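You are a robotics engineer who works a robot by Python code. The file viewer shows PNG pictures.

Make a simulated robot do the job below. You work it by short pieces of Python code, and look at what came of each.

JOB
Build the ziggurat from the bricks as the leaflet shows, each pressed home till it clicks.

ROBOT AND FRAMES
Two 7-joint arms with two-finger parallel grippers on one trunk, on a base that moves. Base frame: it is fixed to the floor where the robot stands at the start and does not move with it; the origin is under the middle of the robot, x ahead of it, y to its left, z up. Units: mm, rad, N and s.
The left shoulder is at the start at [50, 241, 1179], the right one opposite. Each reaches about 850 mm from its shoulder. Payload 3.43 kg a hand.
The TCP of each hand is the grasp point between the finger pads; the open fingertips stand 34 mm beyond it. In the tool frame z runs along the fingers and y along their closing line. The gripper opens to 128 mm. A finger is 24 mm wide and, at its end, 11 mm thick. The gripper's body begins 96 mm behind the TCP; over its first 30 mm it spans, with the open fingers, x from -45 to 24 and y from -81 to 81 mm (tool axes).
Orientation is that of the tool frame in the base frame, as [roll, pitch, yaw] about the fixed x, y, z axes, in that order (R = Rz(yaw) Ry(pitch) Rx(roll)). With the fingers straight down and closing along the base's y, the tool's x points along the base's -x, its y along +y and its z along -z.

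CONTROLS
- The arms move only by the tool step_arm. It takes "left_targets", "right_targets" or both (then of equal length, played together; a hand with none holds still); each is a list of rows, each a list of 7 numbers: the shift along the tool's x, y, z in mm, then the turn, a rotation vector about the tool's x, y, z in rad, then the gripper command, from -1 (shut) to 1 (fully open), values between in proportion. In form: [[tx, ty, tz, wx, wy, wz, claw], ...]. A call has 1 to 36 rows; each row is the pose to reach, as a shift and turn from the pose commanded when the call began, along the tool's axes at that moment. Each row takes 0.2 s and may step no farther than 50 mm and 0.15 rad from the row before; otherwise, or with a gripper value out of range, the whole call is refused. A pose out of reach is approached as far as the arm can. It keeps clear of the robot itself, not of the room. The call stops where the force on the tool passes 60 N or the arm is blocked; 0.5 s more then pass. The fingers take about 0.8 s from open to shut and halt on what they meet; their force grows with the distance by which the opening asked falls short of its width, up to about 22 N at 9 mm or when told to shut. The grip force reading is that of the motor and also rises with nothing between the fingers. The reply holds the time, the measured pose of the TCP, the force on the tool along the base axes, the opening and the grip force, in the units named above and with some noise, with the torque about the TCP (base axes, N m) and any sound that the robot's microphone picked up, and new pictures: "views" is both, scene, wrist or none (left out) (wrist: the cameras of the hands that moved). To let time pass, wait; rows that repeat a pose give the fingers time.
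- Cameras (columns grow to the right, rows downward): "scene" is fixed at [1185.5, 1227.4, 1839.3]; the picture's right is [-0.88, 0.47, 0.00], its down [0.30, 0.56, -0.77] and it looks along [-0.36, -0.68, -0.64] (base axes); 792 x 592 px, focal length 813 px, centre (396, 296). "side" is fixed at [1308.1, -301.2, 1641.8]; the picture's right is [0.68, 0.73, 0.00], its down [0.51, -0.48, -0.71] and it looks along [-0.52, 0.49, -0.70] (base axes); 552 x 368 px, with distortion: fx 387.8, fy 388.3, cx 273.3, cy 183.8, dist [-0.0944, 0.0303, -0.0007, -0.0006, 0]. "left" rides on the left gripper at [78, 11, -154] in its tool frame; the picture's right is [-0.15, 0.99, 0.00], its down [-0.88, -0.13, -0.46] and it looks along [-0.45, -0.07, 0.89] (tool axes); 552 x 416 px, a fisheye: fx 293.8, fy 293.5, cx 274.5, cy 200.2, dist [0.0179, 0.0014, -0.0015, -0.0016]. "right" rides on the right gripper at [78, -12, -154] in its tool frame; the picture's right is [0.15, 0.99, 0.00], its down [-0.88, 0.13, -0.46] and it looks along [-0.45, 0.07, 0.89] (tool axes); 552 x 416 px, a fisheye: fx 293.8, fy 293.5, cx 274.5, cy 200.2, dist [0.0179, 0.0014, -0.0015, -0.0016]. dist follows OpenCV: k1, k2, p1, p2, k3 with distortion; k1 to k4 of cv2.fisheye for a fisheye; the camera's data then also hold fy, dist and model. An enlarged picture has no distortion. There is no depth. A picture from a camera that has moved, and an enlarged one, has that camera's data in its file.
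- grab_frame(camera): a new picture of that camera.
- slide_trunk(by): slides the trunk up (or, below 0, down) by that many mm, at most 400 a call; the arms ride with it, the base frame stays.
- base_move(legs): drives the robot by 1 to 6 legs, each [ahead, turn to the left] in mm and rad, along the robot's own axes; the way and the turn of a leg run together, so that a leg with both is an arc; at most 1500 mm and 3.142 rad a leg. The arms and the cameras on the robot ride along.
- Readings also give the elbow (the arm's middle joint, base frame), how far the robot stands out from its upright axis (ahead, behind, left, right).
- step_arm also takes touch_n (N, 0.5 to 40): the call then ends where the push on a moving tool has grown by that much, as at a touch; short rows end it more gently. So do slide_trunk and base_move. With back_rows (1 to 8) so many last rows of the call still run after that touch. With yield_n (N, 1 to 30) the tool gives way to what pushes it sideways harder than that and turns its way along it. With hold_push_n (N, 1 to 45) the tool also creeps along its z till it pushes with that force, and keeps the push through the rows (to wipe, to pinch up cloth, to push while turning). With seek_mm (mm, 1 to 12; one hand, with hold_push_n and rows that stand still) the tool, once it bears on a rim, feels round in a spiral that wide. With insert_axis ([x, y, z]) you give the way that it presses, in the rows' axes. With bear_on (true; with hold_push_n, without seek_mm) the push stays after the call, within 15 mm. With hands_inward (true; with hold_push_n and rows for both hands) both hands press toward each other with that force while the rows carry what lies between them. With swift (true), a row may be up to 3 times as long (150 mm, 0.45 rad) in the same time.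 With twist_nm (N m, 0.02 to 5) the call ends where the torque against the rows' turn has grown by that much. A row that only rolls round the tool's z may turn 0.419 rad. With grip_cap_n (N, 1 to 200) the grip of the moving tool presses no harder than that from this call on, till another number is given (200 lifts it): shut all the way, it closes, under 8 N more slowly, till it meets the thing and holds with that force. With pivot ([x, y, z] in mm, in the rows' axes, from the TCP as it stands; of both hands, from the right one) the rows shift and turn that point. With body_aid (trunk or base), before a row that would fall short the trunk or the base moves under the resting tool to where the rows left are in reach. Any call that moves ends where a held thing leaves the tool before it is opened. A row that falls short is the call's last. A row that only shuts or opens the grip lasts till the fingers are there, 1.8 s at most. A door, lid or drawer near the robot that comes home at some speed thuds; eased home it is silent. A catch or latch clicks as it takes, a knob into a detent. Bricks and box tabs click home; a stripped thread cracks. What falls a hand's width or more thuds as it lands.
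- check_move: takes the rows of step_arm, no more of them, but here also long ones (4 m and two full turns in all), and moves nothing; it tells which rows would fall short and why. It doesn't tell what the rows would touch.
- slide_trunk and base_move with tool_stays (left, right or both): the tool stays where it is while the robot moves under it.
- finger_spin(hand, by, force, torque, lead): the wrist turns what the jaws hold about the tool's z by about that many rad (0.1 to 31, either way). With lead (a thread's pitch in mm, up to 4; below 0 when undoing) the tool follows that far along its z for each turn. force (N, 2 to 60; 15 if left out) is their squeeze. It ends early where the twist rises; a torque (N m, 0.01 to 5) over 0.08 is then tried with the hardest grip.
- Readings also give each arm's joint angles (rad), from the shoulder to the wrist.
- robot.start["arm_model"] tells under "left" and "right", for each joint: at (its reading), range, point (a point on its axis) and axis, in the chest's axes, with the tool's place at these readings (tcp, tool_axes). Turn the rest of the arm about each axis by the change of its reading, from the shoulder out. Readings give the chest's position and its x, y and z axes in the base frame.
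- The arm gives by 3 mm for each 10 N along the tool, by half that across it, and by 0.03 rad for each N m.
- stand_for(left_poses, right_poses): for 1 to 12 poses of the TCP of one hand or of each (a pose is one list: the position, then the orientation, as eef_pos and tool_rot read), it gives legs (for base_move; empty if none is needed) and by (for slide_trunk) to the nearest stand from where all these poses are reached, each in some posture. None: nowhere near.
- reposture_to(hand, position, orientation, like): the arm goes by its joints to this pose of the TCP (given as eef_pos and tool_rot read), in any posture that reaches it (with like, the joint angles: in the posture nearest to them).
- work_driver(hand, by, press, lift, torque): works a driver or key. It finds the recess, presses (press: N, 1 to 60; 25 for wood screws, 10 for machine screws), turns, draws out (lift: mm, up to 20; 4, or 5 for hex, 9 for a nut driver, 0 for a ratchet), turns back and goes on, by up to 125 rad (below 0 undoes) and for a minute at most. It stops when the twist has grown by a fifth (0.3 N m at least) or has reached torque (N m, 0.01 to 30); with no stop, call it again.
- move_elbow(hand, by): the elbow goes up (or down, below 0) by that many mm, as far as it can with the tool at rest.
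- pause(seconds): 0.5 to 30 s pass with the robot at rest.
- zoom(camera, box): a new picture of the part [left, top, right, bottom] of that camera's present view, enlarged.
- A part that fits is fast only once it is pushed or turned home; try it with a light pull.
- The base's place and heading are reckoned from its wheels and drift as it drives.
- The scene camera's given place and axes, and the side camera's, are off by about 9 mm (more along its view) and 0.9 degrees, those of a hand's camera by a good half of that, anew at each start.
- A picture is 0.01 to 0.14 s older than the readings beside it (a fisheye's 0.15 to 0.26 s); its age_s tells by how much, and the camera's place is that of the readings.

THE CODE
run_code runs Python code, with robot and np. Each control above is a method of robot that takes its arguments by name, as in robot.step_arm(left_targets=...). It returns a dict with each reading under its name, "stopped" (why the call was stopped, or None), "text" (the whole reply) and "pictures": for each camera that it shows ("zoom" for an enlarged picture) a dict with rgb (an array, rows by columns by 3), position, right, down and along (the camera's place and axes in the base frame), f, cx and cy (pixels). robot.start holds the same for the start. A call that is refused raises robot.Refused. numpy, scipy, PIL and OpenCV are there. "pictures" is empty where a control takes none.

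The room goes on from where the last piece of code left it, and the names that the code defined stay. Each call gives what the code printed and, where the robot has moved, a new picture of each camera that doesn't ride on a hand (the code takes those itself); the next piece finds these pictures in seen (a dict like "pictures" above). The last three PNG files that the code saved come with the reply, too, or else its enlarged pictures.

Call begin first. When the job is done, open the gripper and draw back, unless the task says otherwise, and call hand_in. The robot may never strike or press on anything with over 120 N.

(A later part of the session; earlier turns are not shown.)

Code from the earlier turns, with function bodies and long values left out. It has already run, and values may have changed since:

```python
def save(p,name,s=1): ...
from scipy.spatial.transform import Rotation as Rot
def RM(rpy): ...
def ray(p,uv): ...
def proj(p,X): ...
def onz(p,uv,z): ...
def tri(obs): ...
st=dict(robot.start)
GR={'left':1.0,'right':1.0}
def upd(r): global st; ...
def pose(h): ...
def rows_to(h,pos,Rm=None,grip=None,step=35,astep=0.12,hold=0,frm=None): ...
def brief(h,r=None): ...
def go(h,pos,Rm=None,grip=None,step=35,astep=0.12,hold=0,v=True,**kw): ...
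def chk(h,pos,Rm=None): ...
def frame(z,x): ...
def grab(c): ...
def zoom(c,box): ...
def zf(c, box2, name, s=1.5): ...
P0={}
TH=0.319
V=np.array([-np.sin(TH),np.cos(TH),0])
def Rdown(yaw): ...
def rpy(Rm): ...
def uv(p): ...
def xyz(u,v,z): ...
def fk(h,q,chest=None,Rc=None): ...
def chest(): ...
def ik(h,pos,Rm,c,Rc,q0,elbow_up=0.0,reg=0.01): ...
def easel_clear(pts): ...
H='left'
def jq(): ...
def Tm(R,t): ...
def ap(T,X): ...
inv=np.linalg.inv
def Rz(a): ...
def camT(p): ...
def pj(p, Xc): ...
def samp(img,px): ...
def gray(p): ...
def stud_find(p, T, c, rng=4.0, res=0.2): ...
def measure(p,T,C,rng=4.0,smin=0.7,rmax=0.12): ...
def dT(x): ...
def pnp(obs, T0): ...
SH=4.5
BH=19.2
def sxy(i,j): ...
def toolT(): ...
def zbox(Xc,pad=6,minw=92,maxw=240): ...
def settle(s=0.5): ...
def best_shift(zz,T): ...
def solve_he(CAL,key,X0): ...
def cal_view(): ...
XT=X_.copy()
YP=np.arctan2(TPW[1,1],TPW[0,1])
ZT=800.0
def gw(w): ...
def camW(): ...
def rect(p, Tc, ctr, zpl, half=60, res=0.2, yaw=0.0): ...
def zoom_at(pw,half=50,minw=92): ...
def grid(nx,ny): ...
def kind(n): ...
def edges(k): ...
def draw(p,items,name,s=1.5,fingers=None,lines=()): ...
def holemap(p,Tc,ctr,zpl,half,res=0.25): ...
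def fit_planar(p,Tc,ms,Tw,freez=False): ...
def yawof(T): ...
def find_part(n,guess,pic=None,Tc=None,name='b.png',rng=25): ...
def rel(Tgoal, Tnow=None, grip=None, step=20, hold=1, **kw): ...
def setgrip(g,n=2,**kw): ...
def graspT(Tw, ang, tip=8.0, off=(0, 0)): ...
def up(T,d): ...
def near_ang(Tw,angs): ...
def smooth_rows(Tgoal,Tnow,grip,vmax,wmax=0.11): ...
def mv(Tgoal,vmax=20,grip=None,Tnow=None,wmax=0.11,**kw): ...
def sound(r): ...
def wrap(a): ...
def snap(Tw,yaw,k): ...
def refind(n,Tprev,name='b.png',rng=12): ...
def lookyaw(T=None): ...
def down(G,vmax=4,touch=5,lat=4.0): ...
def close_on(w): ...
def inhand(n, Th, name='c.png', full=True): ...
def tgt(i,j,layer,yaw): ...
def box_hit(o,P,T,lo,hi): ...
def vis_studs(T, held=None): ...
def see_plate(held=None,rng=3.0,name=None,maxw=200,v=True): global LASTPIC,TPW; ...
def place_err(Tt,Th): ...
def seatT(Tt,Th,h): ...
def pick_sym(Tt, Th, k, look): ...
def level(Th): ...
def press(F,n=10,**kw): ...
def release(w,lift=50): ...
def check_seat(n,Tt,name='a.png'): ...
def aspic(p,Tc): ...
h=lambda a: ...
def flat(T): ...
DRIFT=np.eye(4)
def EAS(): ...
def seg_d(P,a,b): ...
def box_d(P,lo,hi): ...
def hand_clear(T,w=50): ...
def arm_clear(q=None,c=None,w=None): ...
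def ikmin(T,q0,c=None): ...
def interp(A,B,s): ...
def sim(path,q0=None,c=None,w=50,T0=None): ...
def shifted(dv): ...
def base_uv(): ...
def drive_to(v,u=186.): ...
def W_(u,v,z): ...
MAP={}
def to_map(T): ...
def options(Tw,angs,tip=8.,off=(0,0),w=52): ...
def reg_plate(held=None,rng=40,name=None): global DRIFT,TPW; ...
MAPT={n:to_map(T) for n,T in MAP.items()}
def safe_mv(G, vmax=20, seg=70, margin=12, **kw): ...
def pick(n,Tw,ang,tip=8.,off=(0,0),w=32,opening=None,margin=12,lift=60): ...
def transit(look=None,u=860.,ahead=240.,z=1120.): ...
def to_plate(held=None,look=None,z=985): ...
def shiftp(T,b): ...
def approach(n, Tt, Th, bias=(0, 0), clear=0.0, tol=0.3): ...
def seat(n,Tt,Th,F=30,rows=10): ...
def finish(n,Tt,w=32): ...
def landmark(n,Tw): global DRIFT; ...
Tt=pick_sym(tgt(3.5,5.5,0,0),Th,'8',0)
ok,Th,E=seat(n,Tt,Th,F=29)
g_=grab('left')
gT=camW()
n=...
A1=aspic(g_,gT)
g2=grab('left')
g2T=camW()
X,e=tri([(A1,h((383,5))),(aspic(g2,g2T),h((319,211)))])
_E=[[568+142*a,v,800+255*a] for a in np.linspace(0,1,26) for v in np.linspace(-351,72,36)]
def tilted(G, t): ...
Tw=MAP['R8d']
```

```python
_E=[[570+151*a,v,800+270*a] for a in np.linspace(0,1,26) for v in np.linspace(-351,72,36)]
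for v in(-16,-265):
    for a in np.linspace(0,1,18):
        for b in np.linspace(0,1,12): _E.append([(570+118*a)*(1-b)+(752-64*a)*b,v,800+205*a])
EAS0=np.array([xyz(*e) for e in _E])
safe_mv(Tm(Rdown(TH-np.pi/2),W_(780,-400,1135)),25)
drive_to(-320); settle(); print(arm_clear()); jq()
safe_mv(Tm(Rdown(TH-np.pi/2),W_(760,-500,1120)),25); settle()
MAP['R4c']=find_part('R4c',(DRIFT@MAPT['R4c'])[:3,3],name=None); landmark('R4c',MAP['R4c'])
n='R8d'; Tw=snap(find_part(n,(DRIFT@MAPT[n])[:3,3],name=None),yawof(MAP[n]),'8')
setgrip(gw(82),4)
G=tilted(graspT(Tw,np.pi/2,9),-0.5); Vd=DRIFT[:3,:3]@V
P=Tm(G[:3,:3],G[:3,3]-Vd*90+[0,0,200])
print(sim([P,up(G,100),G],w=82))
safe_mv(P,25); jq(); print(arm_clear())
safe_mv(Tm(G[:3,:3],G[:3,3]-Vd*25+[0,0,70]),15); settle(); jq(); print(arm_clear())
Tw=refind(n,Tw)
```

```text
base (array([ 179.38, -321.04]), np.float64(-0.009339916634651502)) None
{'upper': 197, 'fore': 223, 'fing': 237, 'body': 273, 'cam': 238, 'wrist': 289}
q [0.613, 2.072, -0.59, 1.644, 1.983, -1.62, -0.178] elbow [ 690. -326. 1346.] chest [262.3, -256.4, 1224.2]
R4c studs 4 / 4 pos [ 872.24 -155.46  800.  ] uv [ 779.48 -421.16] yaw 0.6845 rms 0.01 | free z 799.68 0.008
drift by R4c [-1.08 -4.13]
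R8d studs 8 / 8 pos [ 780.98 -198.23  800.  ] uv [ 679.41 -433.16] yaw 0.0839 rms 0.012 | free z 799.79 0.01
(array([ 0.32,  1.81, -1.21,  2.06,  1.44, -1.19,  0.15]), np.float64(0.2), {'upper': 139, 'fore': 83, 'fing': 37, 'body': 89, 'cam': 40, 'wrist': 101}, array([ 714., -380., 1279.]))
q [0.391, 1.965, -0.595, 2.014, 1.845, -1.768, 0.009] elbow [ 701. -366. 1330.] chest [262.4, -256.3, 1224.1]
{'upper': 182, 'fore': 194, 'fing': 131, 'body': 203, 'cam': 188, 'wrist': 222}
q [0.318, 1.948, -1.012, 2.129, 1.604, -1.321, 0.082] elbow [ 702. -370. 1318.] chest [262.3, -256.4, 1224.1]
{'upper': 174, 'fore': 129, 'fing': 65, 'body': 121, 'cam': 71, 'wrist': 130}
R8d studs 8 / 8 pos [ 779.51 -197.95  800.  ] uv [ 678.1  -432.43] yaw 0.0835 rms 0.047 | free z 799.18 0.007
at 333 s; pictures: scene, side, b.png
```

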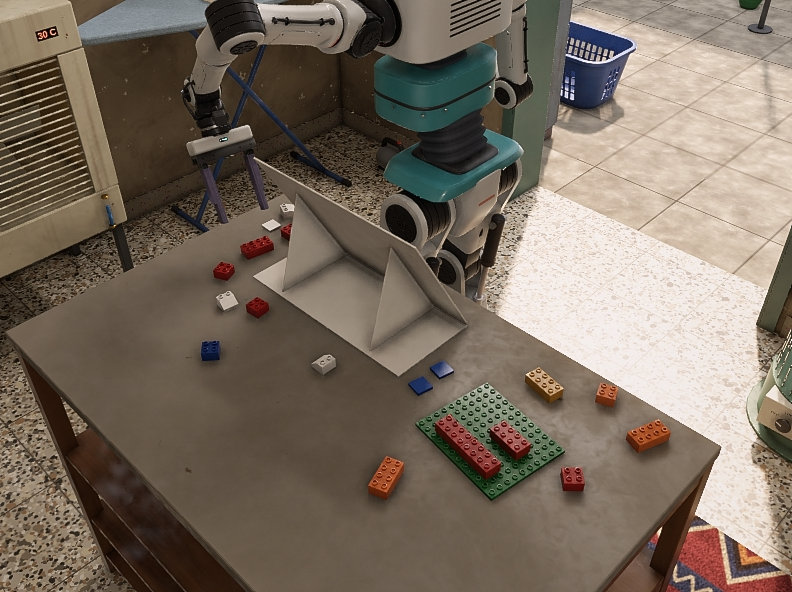

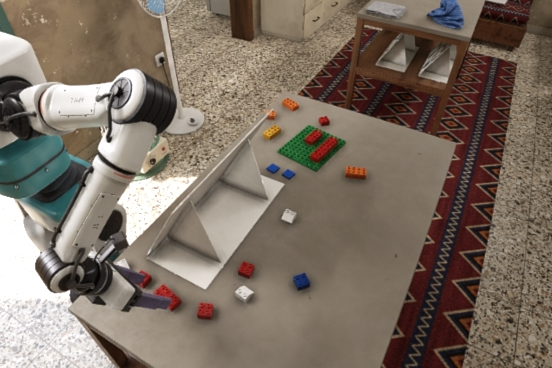

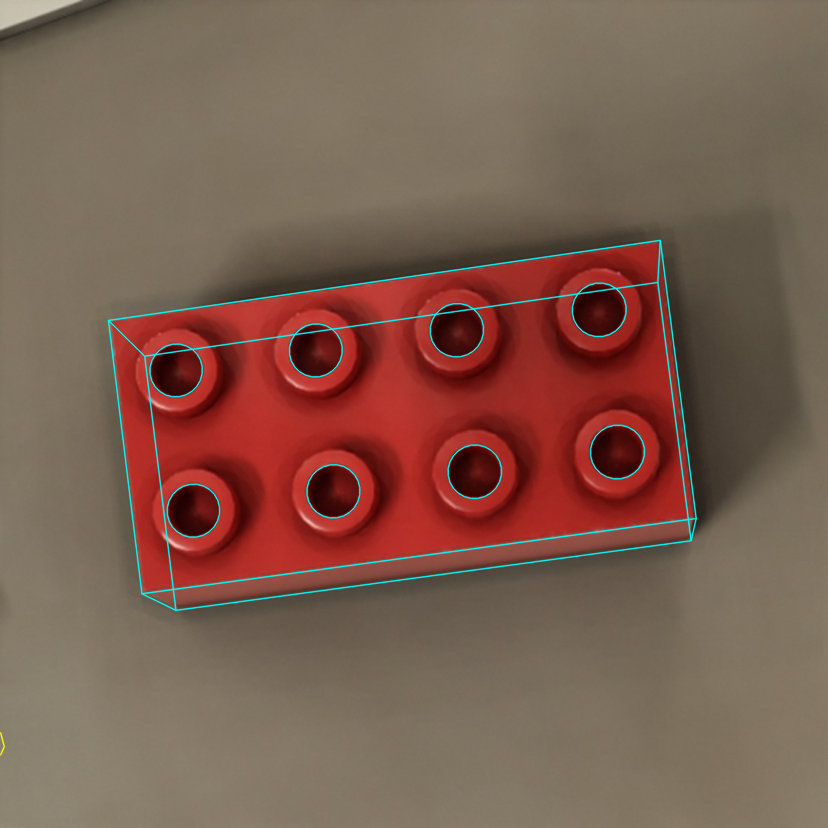

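```python
G=tilted(graspT(Tw,np.pi/2,9),-0.5)
safe_mv(up(G,30),6,touch_n=5); settle(); print(arm_clear())
Tw=refind(n,Tw,name=None); G=tilted(graspT(Tw,np.pi/2,9),-0.5)
r=mv(G,4,touch_n=5); assert not r['stopped']; settle(); print(arm_clear())
Tw=refind(n,Tw); Th=inv(toolT())@Tw; print(Th)
close_on(64); assert abs(st['left_gripper_width']-62.6)<1.5
T0_=toolT()
safe_mv(Tm(T0_[:3,:3],T0_[:3,3]-Vd*20+[0,0,50]),8); settle()
pic=zoom('left',zbox(ap(inv(XT)@Th,edges('8').reshape(-1,3)),pad=8)); draw(pic,[('8',inv(XT)@Th,(0,255,255))],'c.png')
dest=Tm(Tw[:3,:3],W_(865,-470,ZT)); Gd=dest@inv(Th)
safe_mv(up(Gd,50),15); safe_mv(up(Gd,8),6)
r=mv(up(Gd,-3),1.5,touch_n=3); settle(); brief(H); print((toolT()@Th)[:3,3])
```

```text
{'upper': 165, 'fore': 101, 'fing': 53, 'body': 91, 'cam': 41, 'wrist': 101}
R8d studs 8 / 8 pos [ 781.41 -197.07  800.  ] uv [ 680.19 -432.2 ] yaw -3.057 rms 0.031 | free z 799.68 0.022
{'upper': 144, 'fore': 86, 'fing': 64, 'body': 88, 'cam': 40, 'wrist': 100}
R8d studs 8 / 8 pos [ 780.28 -197.01  800.  ] uv [ 679.13 -431.78] yaw -3.0587 rms 0.021 | free z 799.87 0.018
[[-0.   -0.88  0.48 -4.5 ]
 [-1.    0.    0.    0.03]
 [-0.   -0.48 -0.88 42.1 ]
 [ 0.    0.    0.    1.  ]]
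left t 342.5 pos [781.5, -213.3, 839.1] rot [3.14, -0.5, 1.652] F [0.5, 0.1, -0.7] w 63.2 gf 21.7 stopped: None
   >> stopped in row 12 (left hand): the force on the tool changed by as much as was asked; the commanded pose now lies on the row's line, as far along as the tool got
left t 356.6 pos [959.3, -218.2, 838.9] rot [3.135, -0.507, 1.656] F [-0.1, -0.1, 0.5] w 63.2 gf 22.0 stopped: stopped in row 12 (left hand): the force on the tool changed by as much as was asked; the commanded pose now lies on the row's line, as far along as the tool got
left t 357.2 pos [959.4, -217.9, 838.9] rot [3.135, -0.507, 1.656] F [-0.7, 0.2, 0.5] w 63.2 gf 22.0 stopped: None
[ 958.31 -201.43  799.92]
at 357 s; pictures: scene, side, b.png, c.png
```

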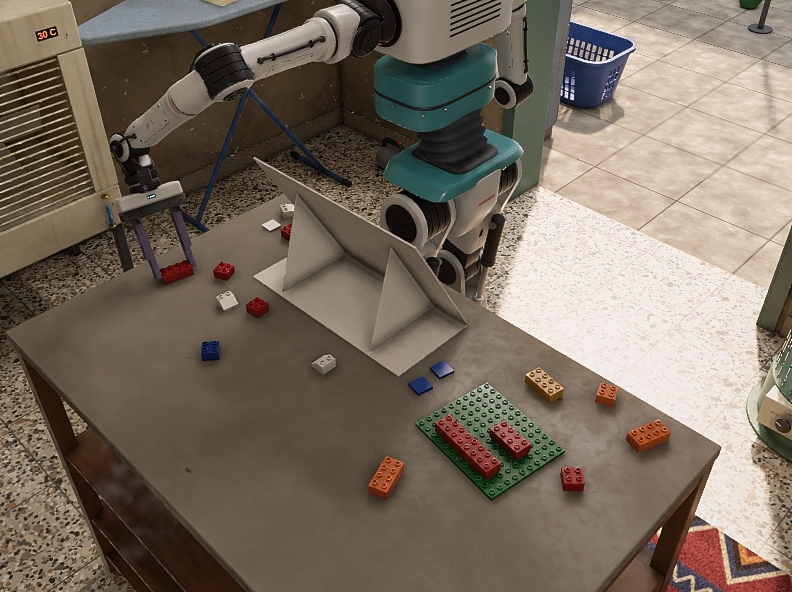

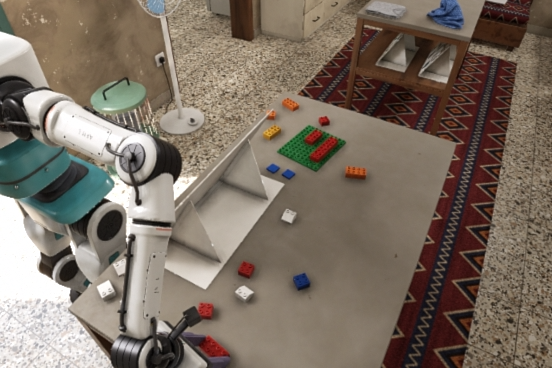

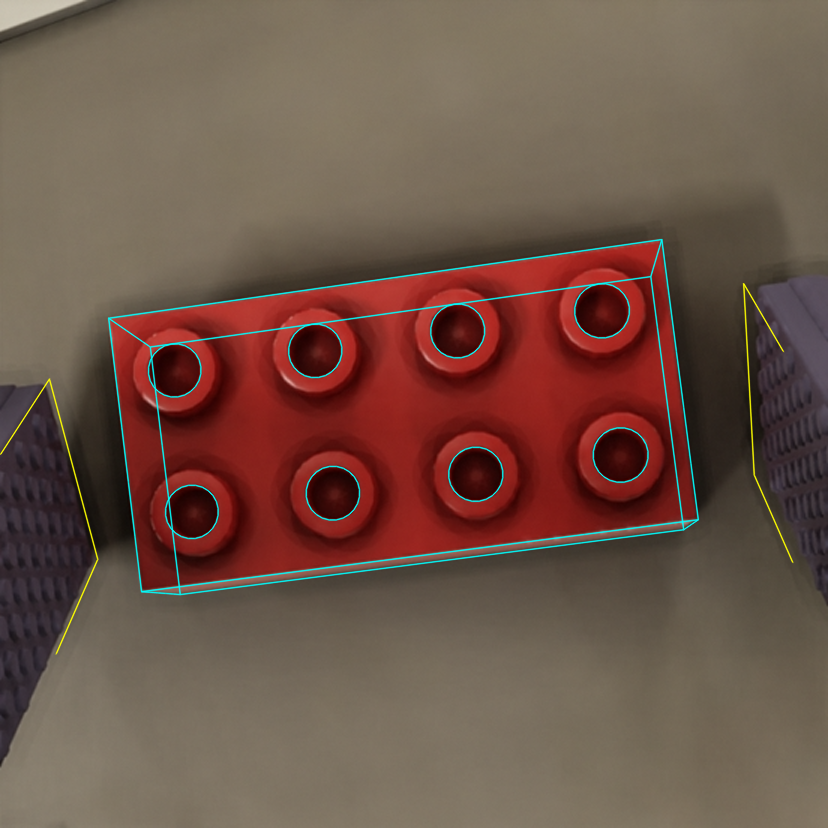

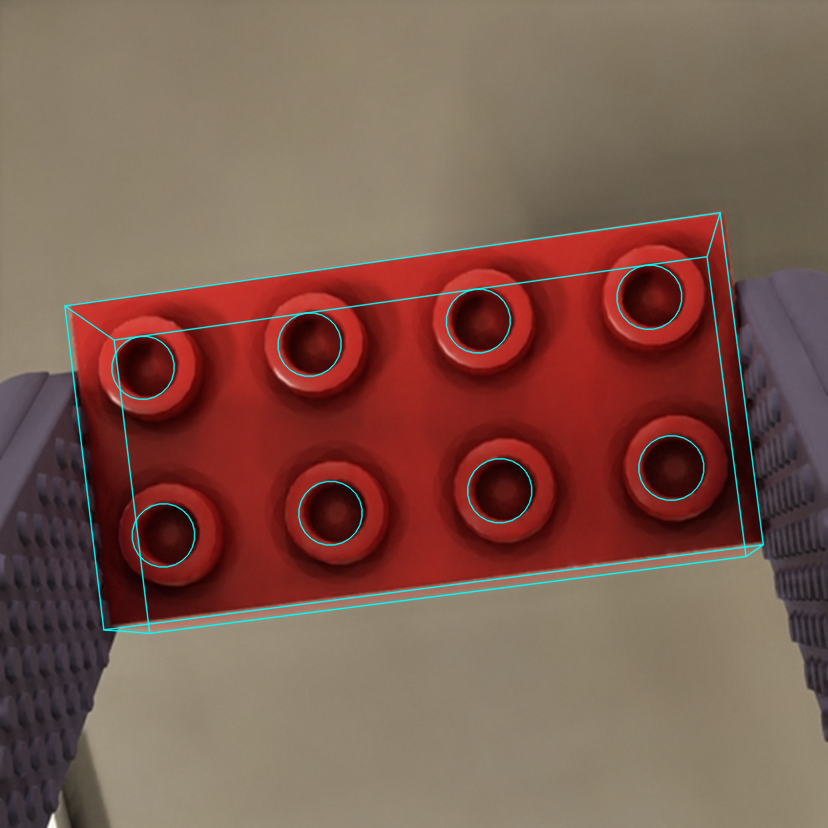

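```python
def letgo(w,lift=70):
    r=upd(robot.step_arm(left_targets=[[0,0,0,0,0,0,gw(x)] for x in (w-6,w-2,w+2,w+6,w+12,w+16,w+16)])); GR[H]=gw(w+16); sound(r)
    r=mv(up(toolT(),25),4,touch_n=6); assert not r['stopped']
    safe_mv(up(toolT(),lift-25),12); settle()
Tw=toolT()@Th; Tw=Tm(Rz(yawof(Tw)),[*Tw[:2,3],ZT])
letgo(64,110); Tw=refind(n,Tw,name=None)
options(Tw,[0,np.pi])
Th=pick(n,Tw,0,tip=9)
transit(); to_plate(('8',Th))
Tt=pick_sym(tgt(7.5,5.5,0,0),Th,'8',0)
Th,E=approach(n,Tt,Th,bias=(1.5,0),clear=BH+SH)
```

```text
R8d studs 8 / 8 pos [ 959.12 -200.11  800.  ] uv [ 847.97 -490.81] yaw -3.0643 rms 0.049 | free z 799.03 0.012
ang 0.00 look 2.90 [ 0.82  1.93 -1.7   1.49  2.01 -0.79 -2.43] 0.2 {'upper': 145, 'fore': 80, 'fing': 145, 'body': 92, 'cam': 178, 'wrist': 126} [ 707. -323. 1284.]
ang 3.14 look -0.24 [ 0.5   1.93 -1.52  1.49  2.19 -0.69  0.63] 0.0 {'upper': 160, 'fore': 90, 'fing': 160, 'body': 138, 'cam': 70, 'wrist': 126} [ 707. -349. 1303.]
{'upper': 169, 'fore': 111, 'fing': 172, 'body': 121, 'cam': 198, 'wrist': 126}
R8d studs 8 / 8 pos [ 958.67 -202.13  800.  ] uv [ 846.91 -492.59] yaw 0.0764 rms 0.009 | free z 799.95 0.009
R8d studs 8 / 8 pos [ 959.08 -201.3   800.  ] uv [ 847.56 -491.93] yaw 0.0791 rms 0.02 | free z 800.01 0.02
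R8d studs 8 / 8 pos [ 957.17 -200.3   800.  ] uv [ 846.07 -490.38] yaw 0.0764 rms 0.05 | free z 800.52 0.028
before closing [-1.18 -0.75 42.8 ] {'upper': 144, 'fore': 80, 'fing': 193, 'body': 131, 'cam': 199, 'wrist': 126}
q [0.838, 1.932, -1.709, 1.492, 1.995, -0.792, -2.417] elbow [ 707. -320. 1283.] chest [262.4, -256.4, 1224.1]
left t 382.8 pos [958.3, -200.8, 842.8] rot [3.138, 0.0, 0.079] F [-0.3, 0.2, 0.1] w 30.9 gf 21.6 stopped: None
inhand 8 studs pos [-0.89  0.62 42.22] yaw -3.1407 rms 0.048 | 6dof pos [-1.26  0.49 42.67] tilt [0.0079, 0.0037] rms 0.042
base (array([191.3 , 612.32]), np.float64(-0.012339916634651171)) None
register: shift [ 2.82 -9.45] score 62 next 56 holes 98
plate: 86/86 studs (0 out) rms 0.039 shift [ 0.2  -0.36  0.64] dyaw -0.0227 tilt [0.0014, -0.0007]
base (array([181.35, 597.72]), np.float64(0.011226394741884249))
inhand 8 studs pos [-0.8   0.57 42.09] yaw -3.1385 rms 0.046 | 6dof pos [-1.26  0.49 42.65] tilt [0.01, 0.0016] rms 0.038
part vs seat: xyz [ 0.35  0.95 30.74] yaw -0.0083 tilt [-0.004, 0.0004]
part vs seat: xyz [-0.43 -0.18 32.72] yaw 0.0006 tilt [0.003, -0.0042]
part vs seat: xyz [ 0.31 -0.74  7.19] yaw 0.0002 tilt [0.0007, 0.0073]
part vs seat: xyz [-0.47 -0.01  7.23] yaw 0.0002 tilt [0.0024, -0.0054]
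part vs seat: xyz [0.32 0.1  6.26] yaw 0.0005 tilt [-0.0045, 0.0005]
part vs seat: xyz [0.41 0.15 6.39] yaw 0.0003 tilt [-0.0045, 0.0003]
part vs seat: xyz [0.07 0.23 5.33] yaw 0.0003 tilt [0.0076, 0.0017]
   >> stopped in row 6 (left hand): the force on the tool changed by as much as was asked; the commanded pose now lies on the row's line, as far along as the tool got
left t 420.4 pos [637.1, 451.5, 851.5] rot [-3.138, -0.009, 1.68] F [-0.4, -0.5, 0.0] w 30.9 gf 21.6 stopped: stopped in row 6 (left hand): the force on the tool changed by as much as was asked; the commanded pose now lies on the row's line, as far along as the tool got
plate: 39/61 studs (0 out) rms 0.042 shift [ 0.17 -0.66 -0.66] dyaw 0.0015 tilt [0.0025, -0.0013]
inhand 8 studs pos [-0.78  0.57 42.09] yaw -3.1385 rms 0.118 | 6dof pos [-1.32  0.6  42.75] tilt [0.012, -0.0039] rms 0.108
part vs seat: xyz [-0.12  0.13  3.88] yaw -0.0012 tilt [0.0074, 0.0012]
F [0.19, -0.22, 0.35]
q [-0.761, 2.033, -0.133, 1.541, 2.133, -0.717, -0.312] elbow [ 706.  428. 1312.] chest [-4.0, 631.2, 1224.6]
at 421 s; pictures: scene, side, b.png, a.png, c.png
```

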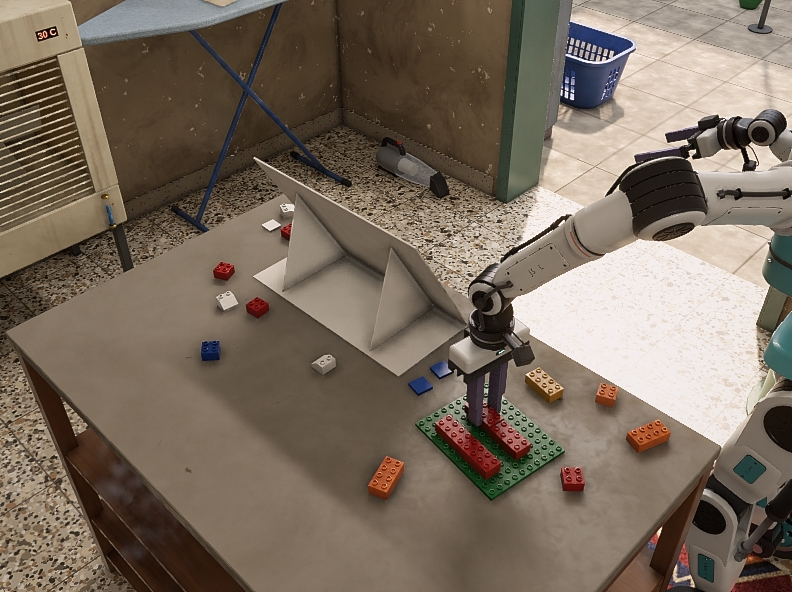

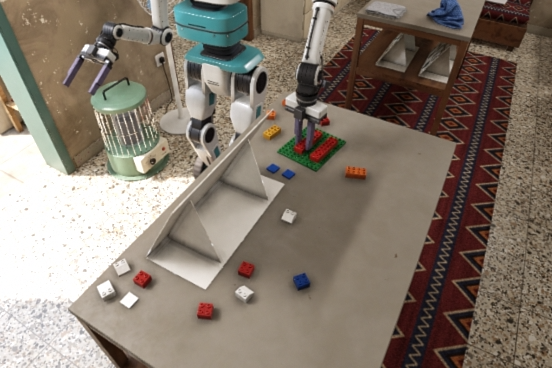

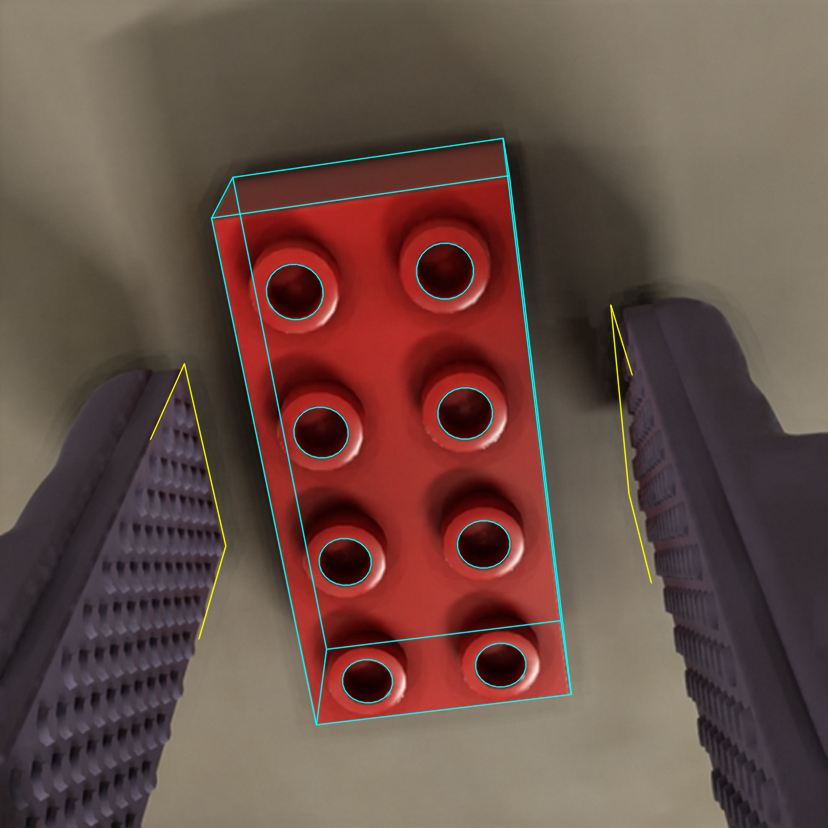

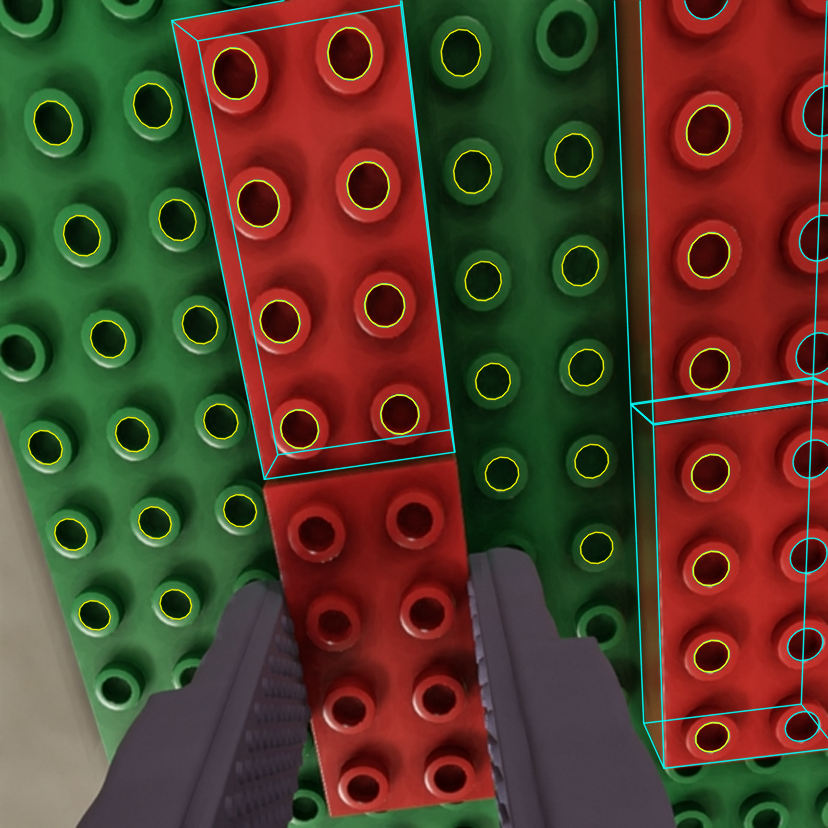

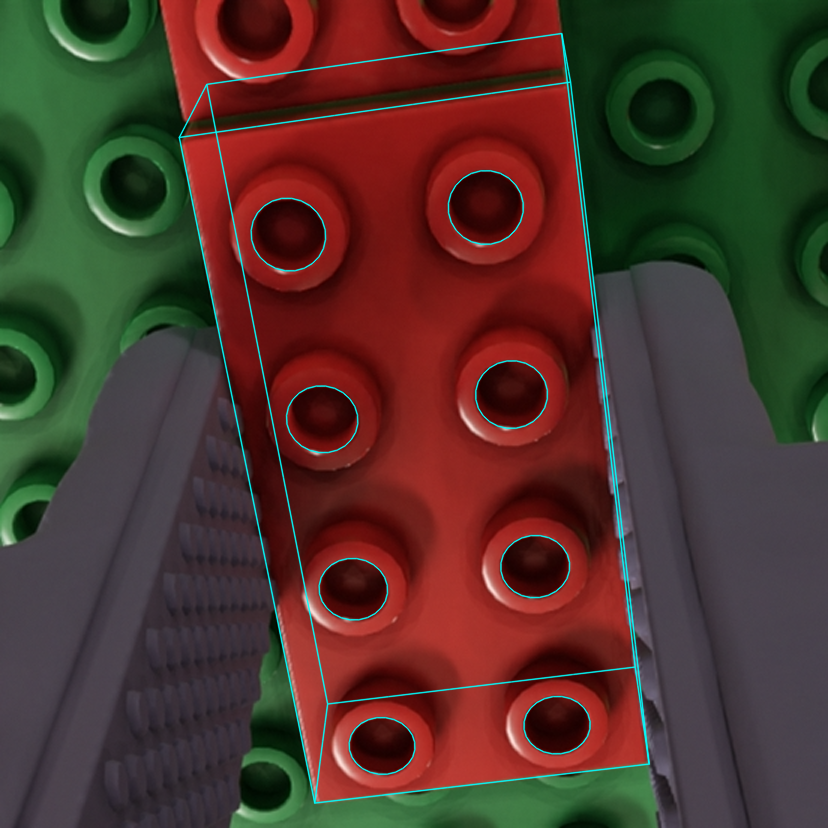

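```python
ok,Th,E=seat(n,Tt,Th,F=29)
assert ok and abs(E[2,3])<0.8
finish(n,Tt)
n='R4a'; p=ap(DRIFT,P0[n])
safe_mv(up(toolT(),60),20); setgrip(gw(80),3)
safe_mv(Tm(Rdown(YP-np.pi/2),[p[0],p[1]+10,950]),25); settle(); jq()
MAP[n]=find_part(n,p); options(MAP[n],[0,np.pi/2,np.pi,-np.pi/2])
```

```text
>> heard: click
left t 423.0 pos [635.7, 451.4, 844.1] rot [3.14, -0.001, 1.677] F [-0.7, 5.3, 28.9] w 30.9 gf 22.3 stopped: None
mean [-0.71, 4.96, 21.76] tq [0.17, 0.04, 0.02]
inhand 8 studs pos [ 0.11  0.56 38.6 ] yaw -3.1393 rms 0.124 | 6dof pos [-0.51  0.67 39.35] tilt [0.0139, -0.0073] rms 0.109
part vs seat: xyz [-0.14  0.1   0.45] yaw -0.0019 tilt [0.002, -0.0036]
unloaded [-0.08, -0.62, 5.85]
left t 429.9 pos [636.0, 450.9, 844.0] rot [-3.14, -0.003, 1.679] F [-0.1, -0.6, 0.1] w 41.5 gf 0.1 stopped: None
plate: 76/84 studs (0 out) rms 0.037 shift [1.73 1.65 0.73] dyaw 0.0022 tilt [0.0029, -0.0012]
seat R8d 8 studs: offset [0.   0.1  0.37] yaw -0.0010 rms 0.014 stud heights [0.05 0.3  0.37 0.36 0.31 0.34 0.35 0.37]
q [0.237, 2.361, -1.213, 2.08, 2.194, -0.6, -0.576] elbow [ 666.  581. 1428.] chest [-4.4, 632.3, 1224.2]
R4a studs 4 / 4 pos [590.11 624.43 800.  ] uv [756.18 407.86] yaw -0.547 rms 0.009 | free z 800.27 0.004
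ang 0.00 look -0.87 [-0.31  2.13 -1.01  1.93  2.36 -0.25  0.23] 0.0 {'upper': 451, 'fore': 301, 'fing': 315, 'body': 264, 'cam': 359, 'wrist': 296} [ 703.  480. 1365.]
ang 1.57 look 0.70 [-0.44  2.18 -0.96  1.93  2.76 -0.2   1.45] 0.2 {'upper': 434, 'fore': 301, 'fing': 312, 'body': 266, 'cam': 269, 'wrist': 296} [ 694.  455. 1368.]
ang 3.14 look 2.28 [ 0.57  1.98 -1.48  1.93  1.67 -0.66 -2.49] 0.3 {'upper': 500, 'fore': 301, 'fing': 312, 'body': 266, 'cam': 256, 'wrist': 296} [ 727.  591. 1314.]
ang -1.57 look -2.44 [ 0.21  2.01 -1.26  1.93  1.82 -0.5  -0.97] 0.0 {'upper': 488, 'fore': 301, 'fing': 317, 'body': 267, 'cam': 345, 'wrist': 296} [ 722.  554. 1339.]
at 441 s; pictures: scene, side, c.png, a.png, b.png
```

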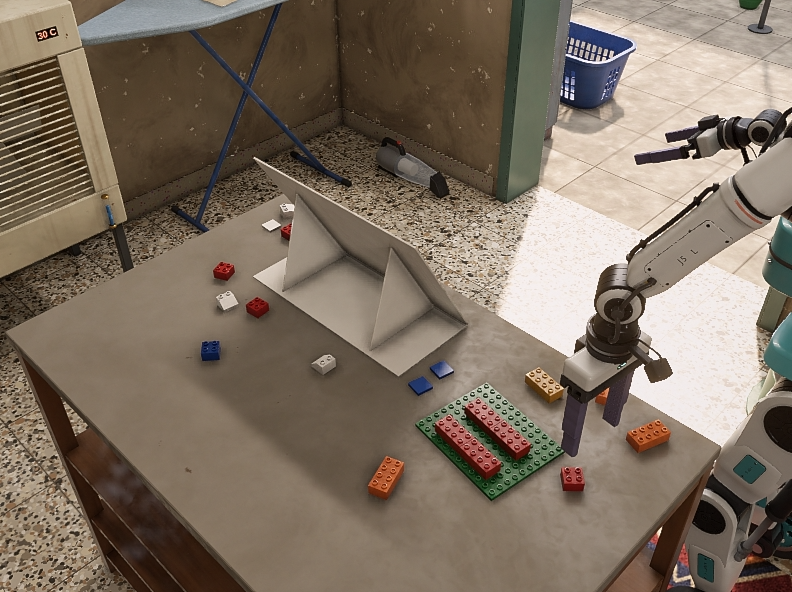

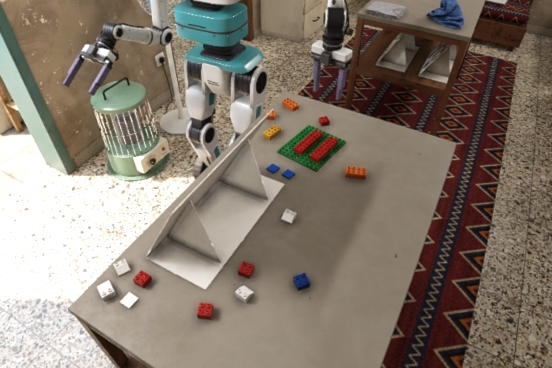

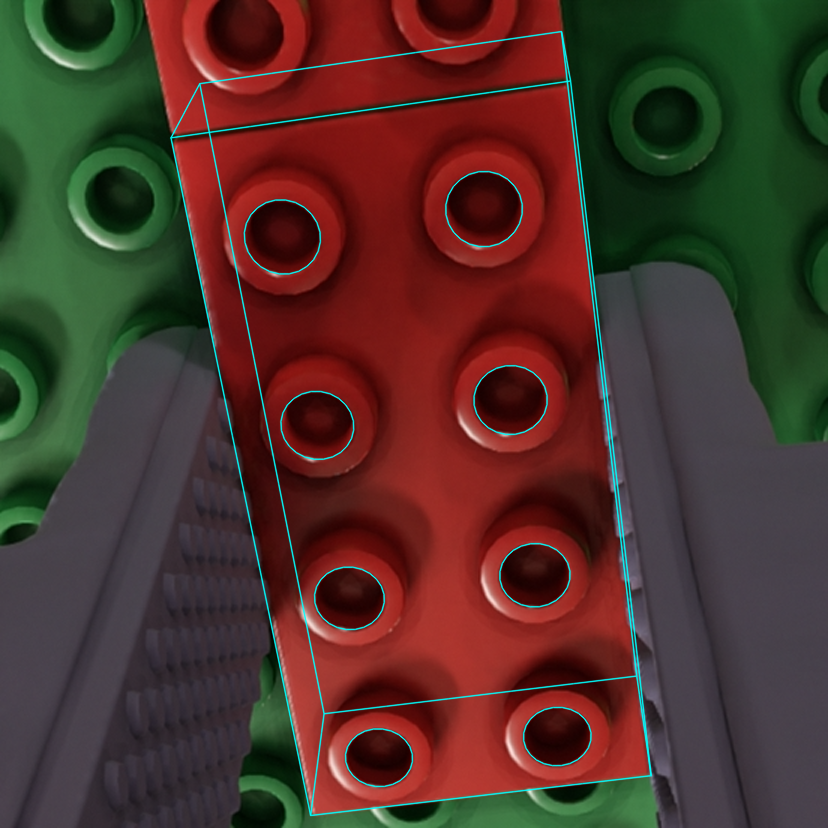

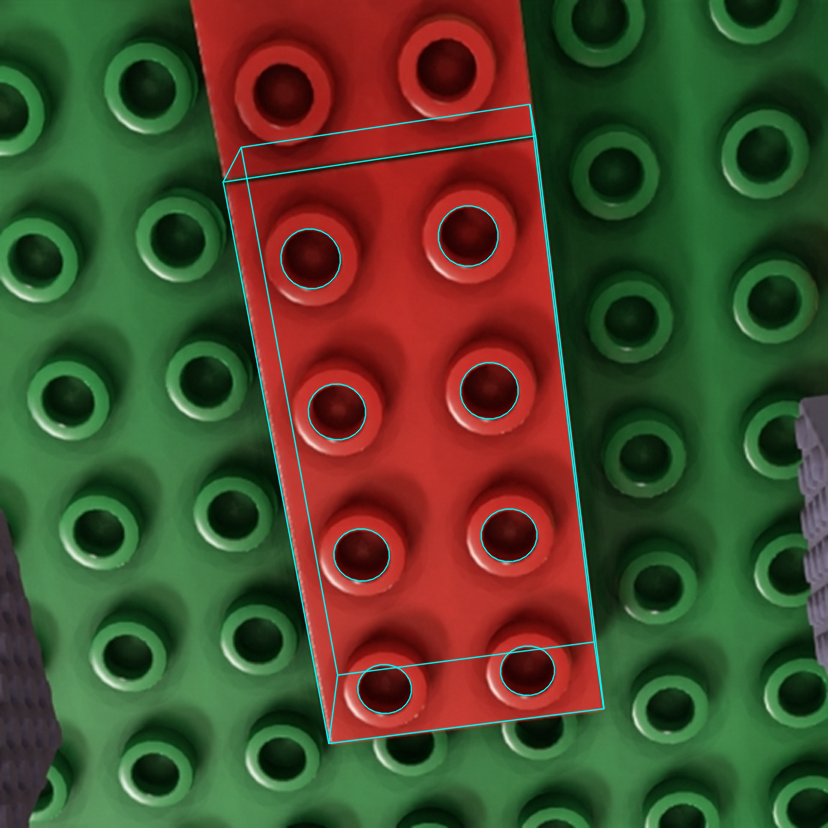

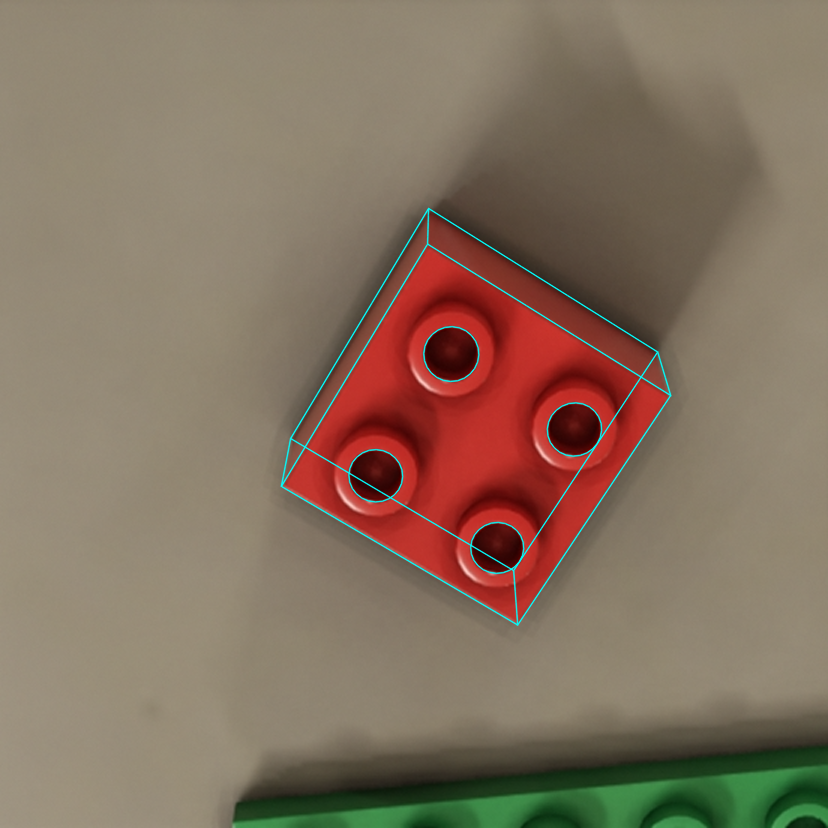

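```python
r=upd(robot.move_elbow(hand='left',by=-90)); print(r['stopped']); jq()
Th=pick(n,MAP[n],0,tip=9)
safe_mv(up(toolT(),50),20); to_plate(('4',Th),look=YP)
Tt=pick_sym(tgt(2.5,3.5,0,0),Th,'4',np.pi/2)
def hover(n,Tt,Th,h,tol=(0.5,0.5),bias=(0,0),tries=4,vmax=3):
    k=kind(n); Tb_=shiftp(Tt,np.array(bias,float)); gain=1.
    for it in range(tries):
        G=seatT(Tb_,Th,h)
        if it>0: G=interp(toolT(),G,0.7)
        down(G,vmax if it==0 else 1,touch=4,lat=5); settle(); see_plate((k,Th),rng=2.5,v=False)
        E=place_err(Tb_,Th); e=Tt[:3,:3]@E[:3,3]
        if abs(e[0])<tol[0] and abs(e[1])<tol[1] and abs(yawof(E))<0.006: break
    return E
def over(n,Tt,Th,h):
    k=kind(n); G=seatT(Tt,Th,h); T=toolT()
    safe_mv(Tm(G[:3,:3],[*G[:2,3],max(T[2,3],G[2,3])]),20); safe_mv(G,15); settle(); see_plate((k,Th),v=False); return inhand(n,Th,full=False)
Th=over(n,Tt,Th,55); hover(n,Tt,Th,28,tol=(1,1),vmax=5); hover(n,Tt,Th,21.5,tol=(0.5,0.2)); see_plate(('4',Th),rng=2.5,name='a.png'); jq()
```

```text
None
q [0.876, 2.248, -1.417, 2.08, 1.768, -1.016, -0.332] elbow [ 690.  669. 1339.] chest [-3.3, 631.6, 1222.3]
{'upper': 516, 'fore': 308, 'fing': 319, 'body': 265, 'cam': 360, 'wrist': 297}
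R4a studs 4 / 4 pos [589.95 625.42 800.  ] uv [756.33 408.85] yaw 2.5927 rms 0.009 | free z 799.75 0.003
R4a studs 4 / 4 pos [589.21 624.18 800.  ] uv [755.24 407.9 ] yaw -0.5499 rms 0.022 | free z 799.85 0.021
R4a studs 4 / 4 pos [589.85 623.66 800.  ] uv [755.68 407.21] yaw -2.1205 rms 0.037 | free z 799.89 0.037
before closing [-0.22 -0.32 43.2 ] {'upper': 504, 'fore': 301, 'fing': 323, 'body': 265, 'cam': 360, 'wrist': 296}
q [0.716, 1.984, -1.574, 1.937, 1.62, -0.716, 0.667] elbow [ 728.  607. 1304.] chest [-3.8, 632.3, 1225.0]
left t 457.2 pos [589.8, 624.0, 843.2] rot [3.141, 0.003, 2.593] F [-0.2, 0.1, 0.2] w 30.8 gf 21.5 stopped: None
inhand 4 studs pos [-0.29  0.57 43.07] yaw -3.1393 rms 0.056 | 6dof pos [-1.54  0.46 44.1 ] tilt [0.0347, 0.0009] rms 0.011
register: shift [-1.2   1.08] score 76 next 52 holes 116
plate: 105/105 studs (0 out) rms 0.036 shift [-0.01  0.02 -0.34] dyaw -0.0014 tilt [-0.0007, 0.0]
base (array([181.61, 599.95]), np.float64(0.00876732116839296))
inhand 4 studs pos [-0.44  0.52 43.48] yaw 3.1401 rms 0.053 | 6dof pos [-1.31  0.67 44.17] tilt [0.025, -0.0085] rms 0.031
part vs seat: xyz [-0.56  0.34 27.91] yaw 0.0042 tilt [-0.0007, 0.0017]
part vs seat: xyz [ 0.27 -0.42 22.06] yaw 0.0043 tilt [-0.0009, 0.0014]
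part vs seat: xyz [-0.35  0.35 20.97] yaw -0.0043 tilt [0.0059, -0.0036]
part vs seat: xyz [ 0.44 -0.27 20.95] yaw -0.0044 tilt [-0.001, 0.0013]
part vs seat: xyz [-0.01  0.04 21.51] yaw 0.0045 tilt [-0.0011, 0.0013]
plate: 62/77 studs (0 out) rms 0.028 shift [-0.01  0.01  0.01] dyaw 0.0000 tilt [0.0001, 0.0001]
q [0.599, 1.77, -1.166, 1.621, 1.733, -1.012, 1.237] elbow [ 743.  553. 1262.] chest [-4.2, 632.2, 1223.2]
at 476 s; pictures: scene, side, b.png, c.png, a.png
```

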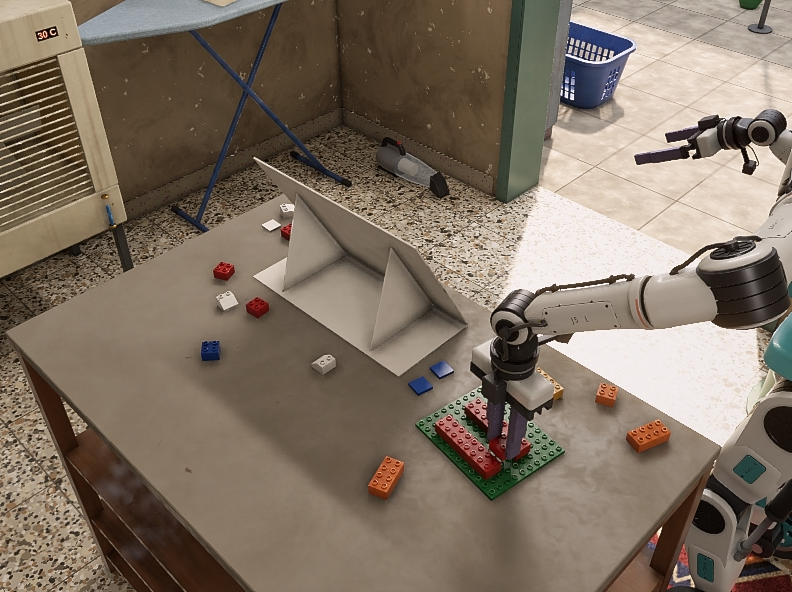

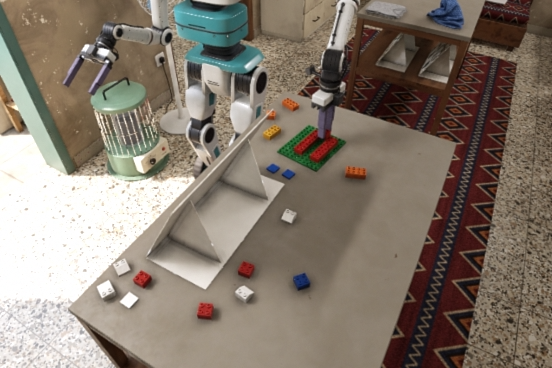

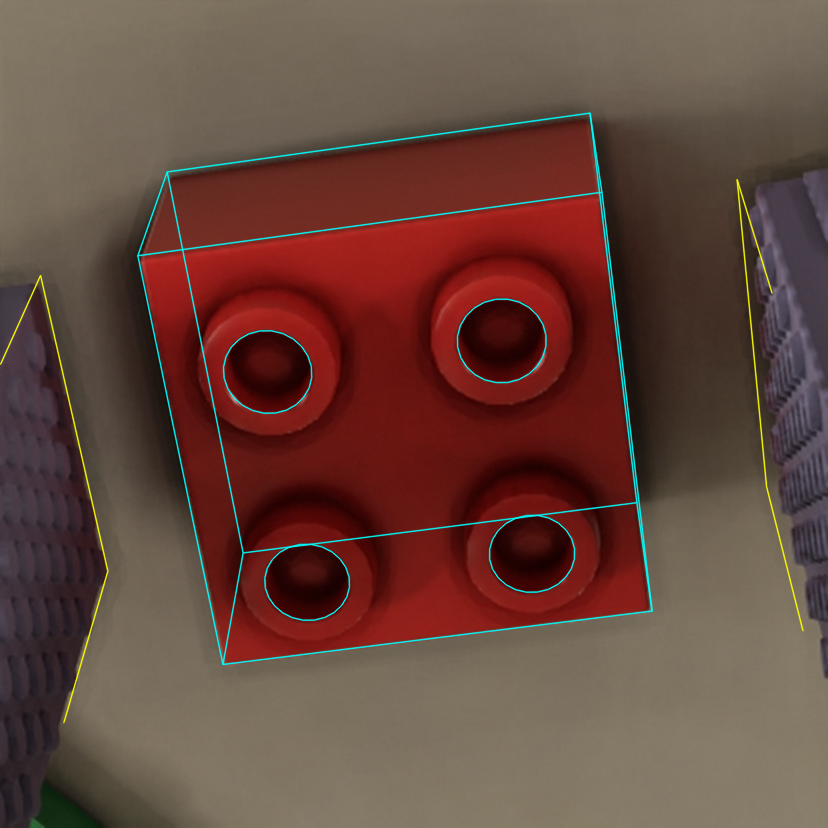

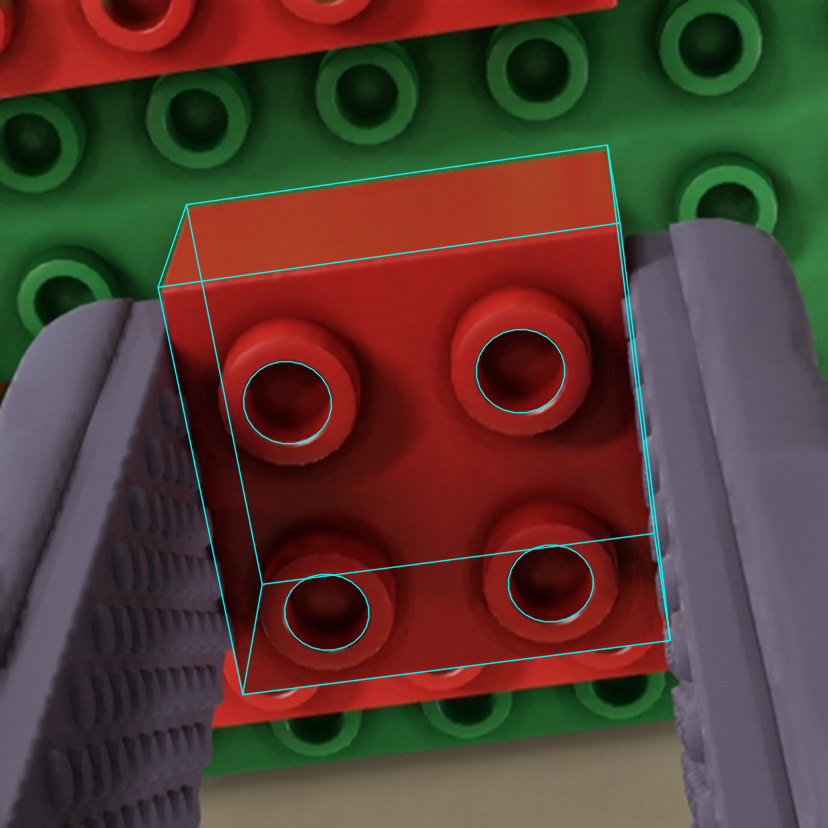

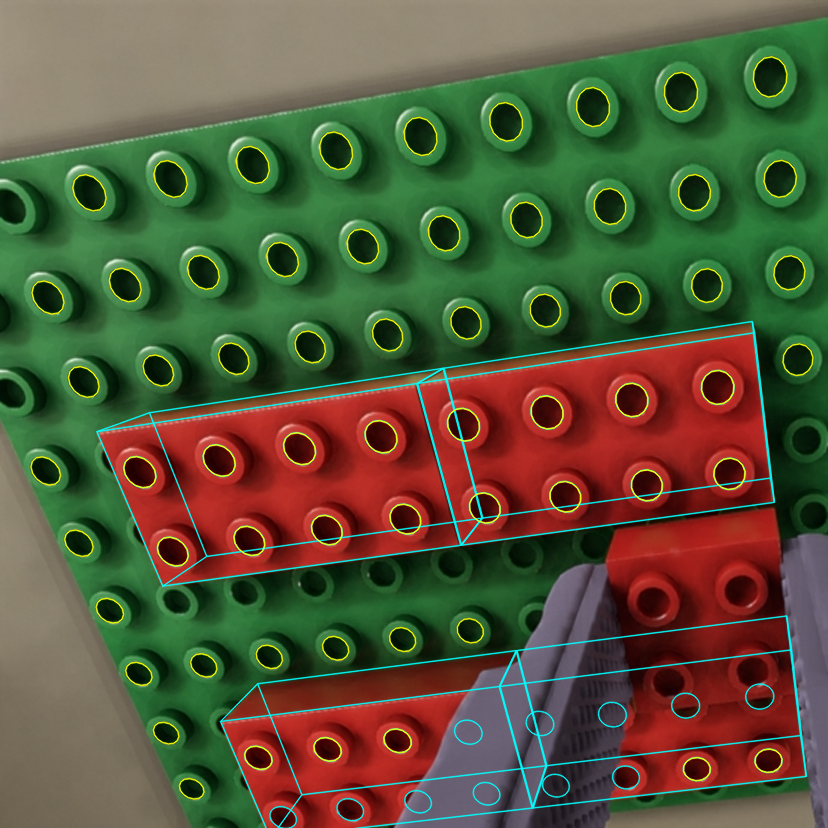

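```python
def look_state(n,Tt,Th,name='a.png'):
    r=settle(); see_plate((kind(n),Th),rng=2.5,name=name,v=False); Th=inhand(n,Th,full=False); E=place_err(Tt,Th); print('F',r['left_mean force']); return Th,E
r=mv(seatT(Tt,Th,12),1.2,touch_n=3); Th,E=look_state(n,Tt,Th)
if E[2,3]<17:
    r=mv(seatT(Tt,Th,1),1.2,touch_n=5); Th,E=look_state(n,Tt,Th)
```

```text
inhand 4 studs pos [-0.42  0.53 43.46] yaw 3.1402 rms 0.051 | 6dof pos [-1.24  0.65 44.11] tilt [0.0233, -0.0072] rms 0.032
part vs seat: xyz [ 0.36  0.42 12.56] yaw -0.0011 tilt [-0.0038, -0.0031]
F [0.01, 0.23, 0.09]
inhand 4 studs pos [-0.4   0.53 43.4 ] yaw 3.1396 rms 0.049 | 6dof pos [-1.1   0.72 43.94] tilt [0.02, -0.0101] rms 0.032
part vs seat: xyz [0.11 0.08 2.99] yaw 0.0023 tilt [0.0025, -0.0012]
F [-0.55, 0.56, 4.46]
at 484 s; pictures: scene, side, a.png, c.png
```

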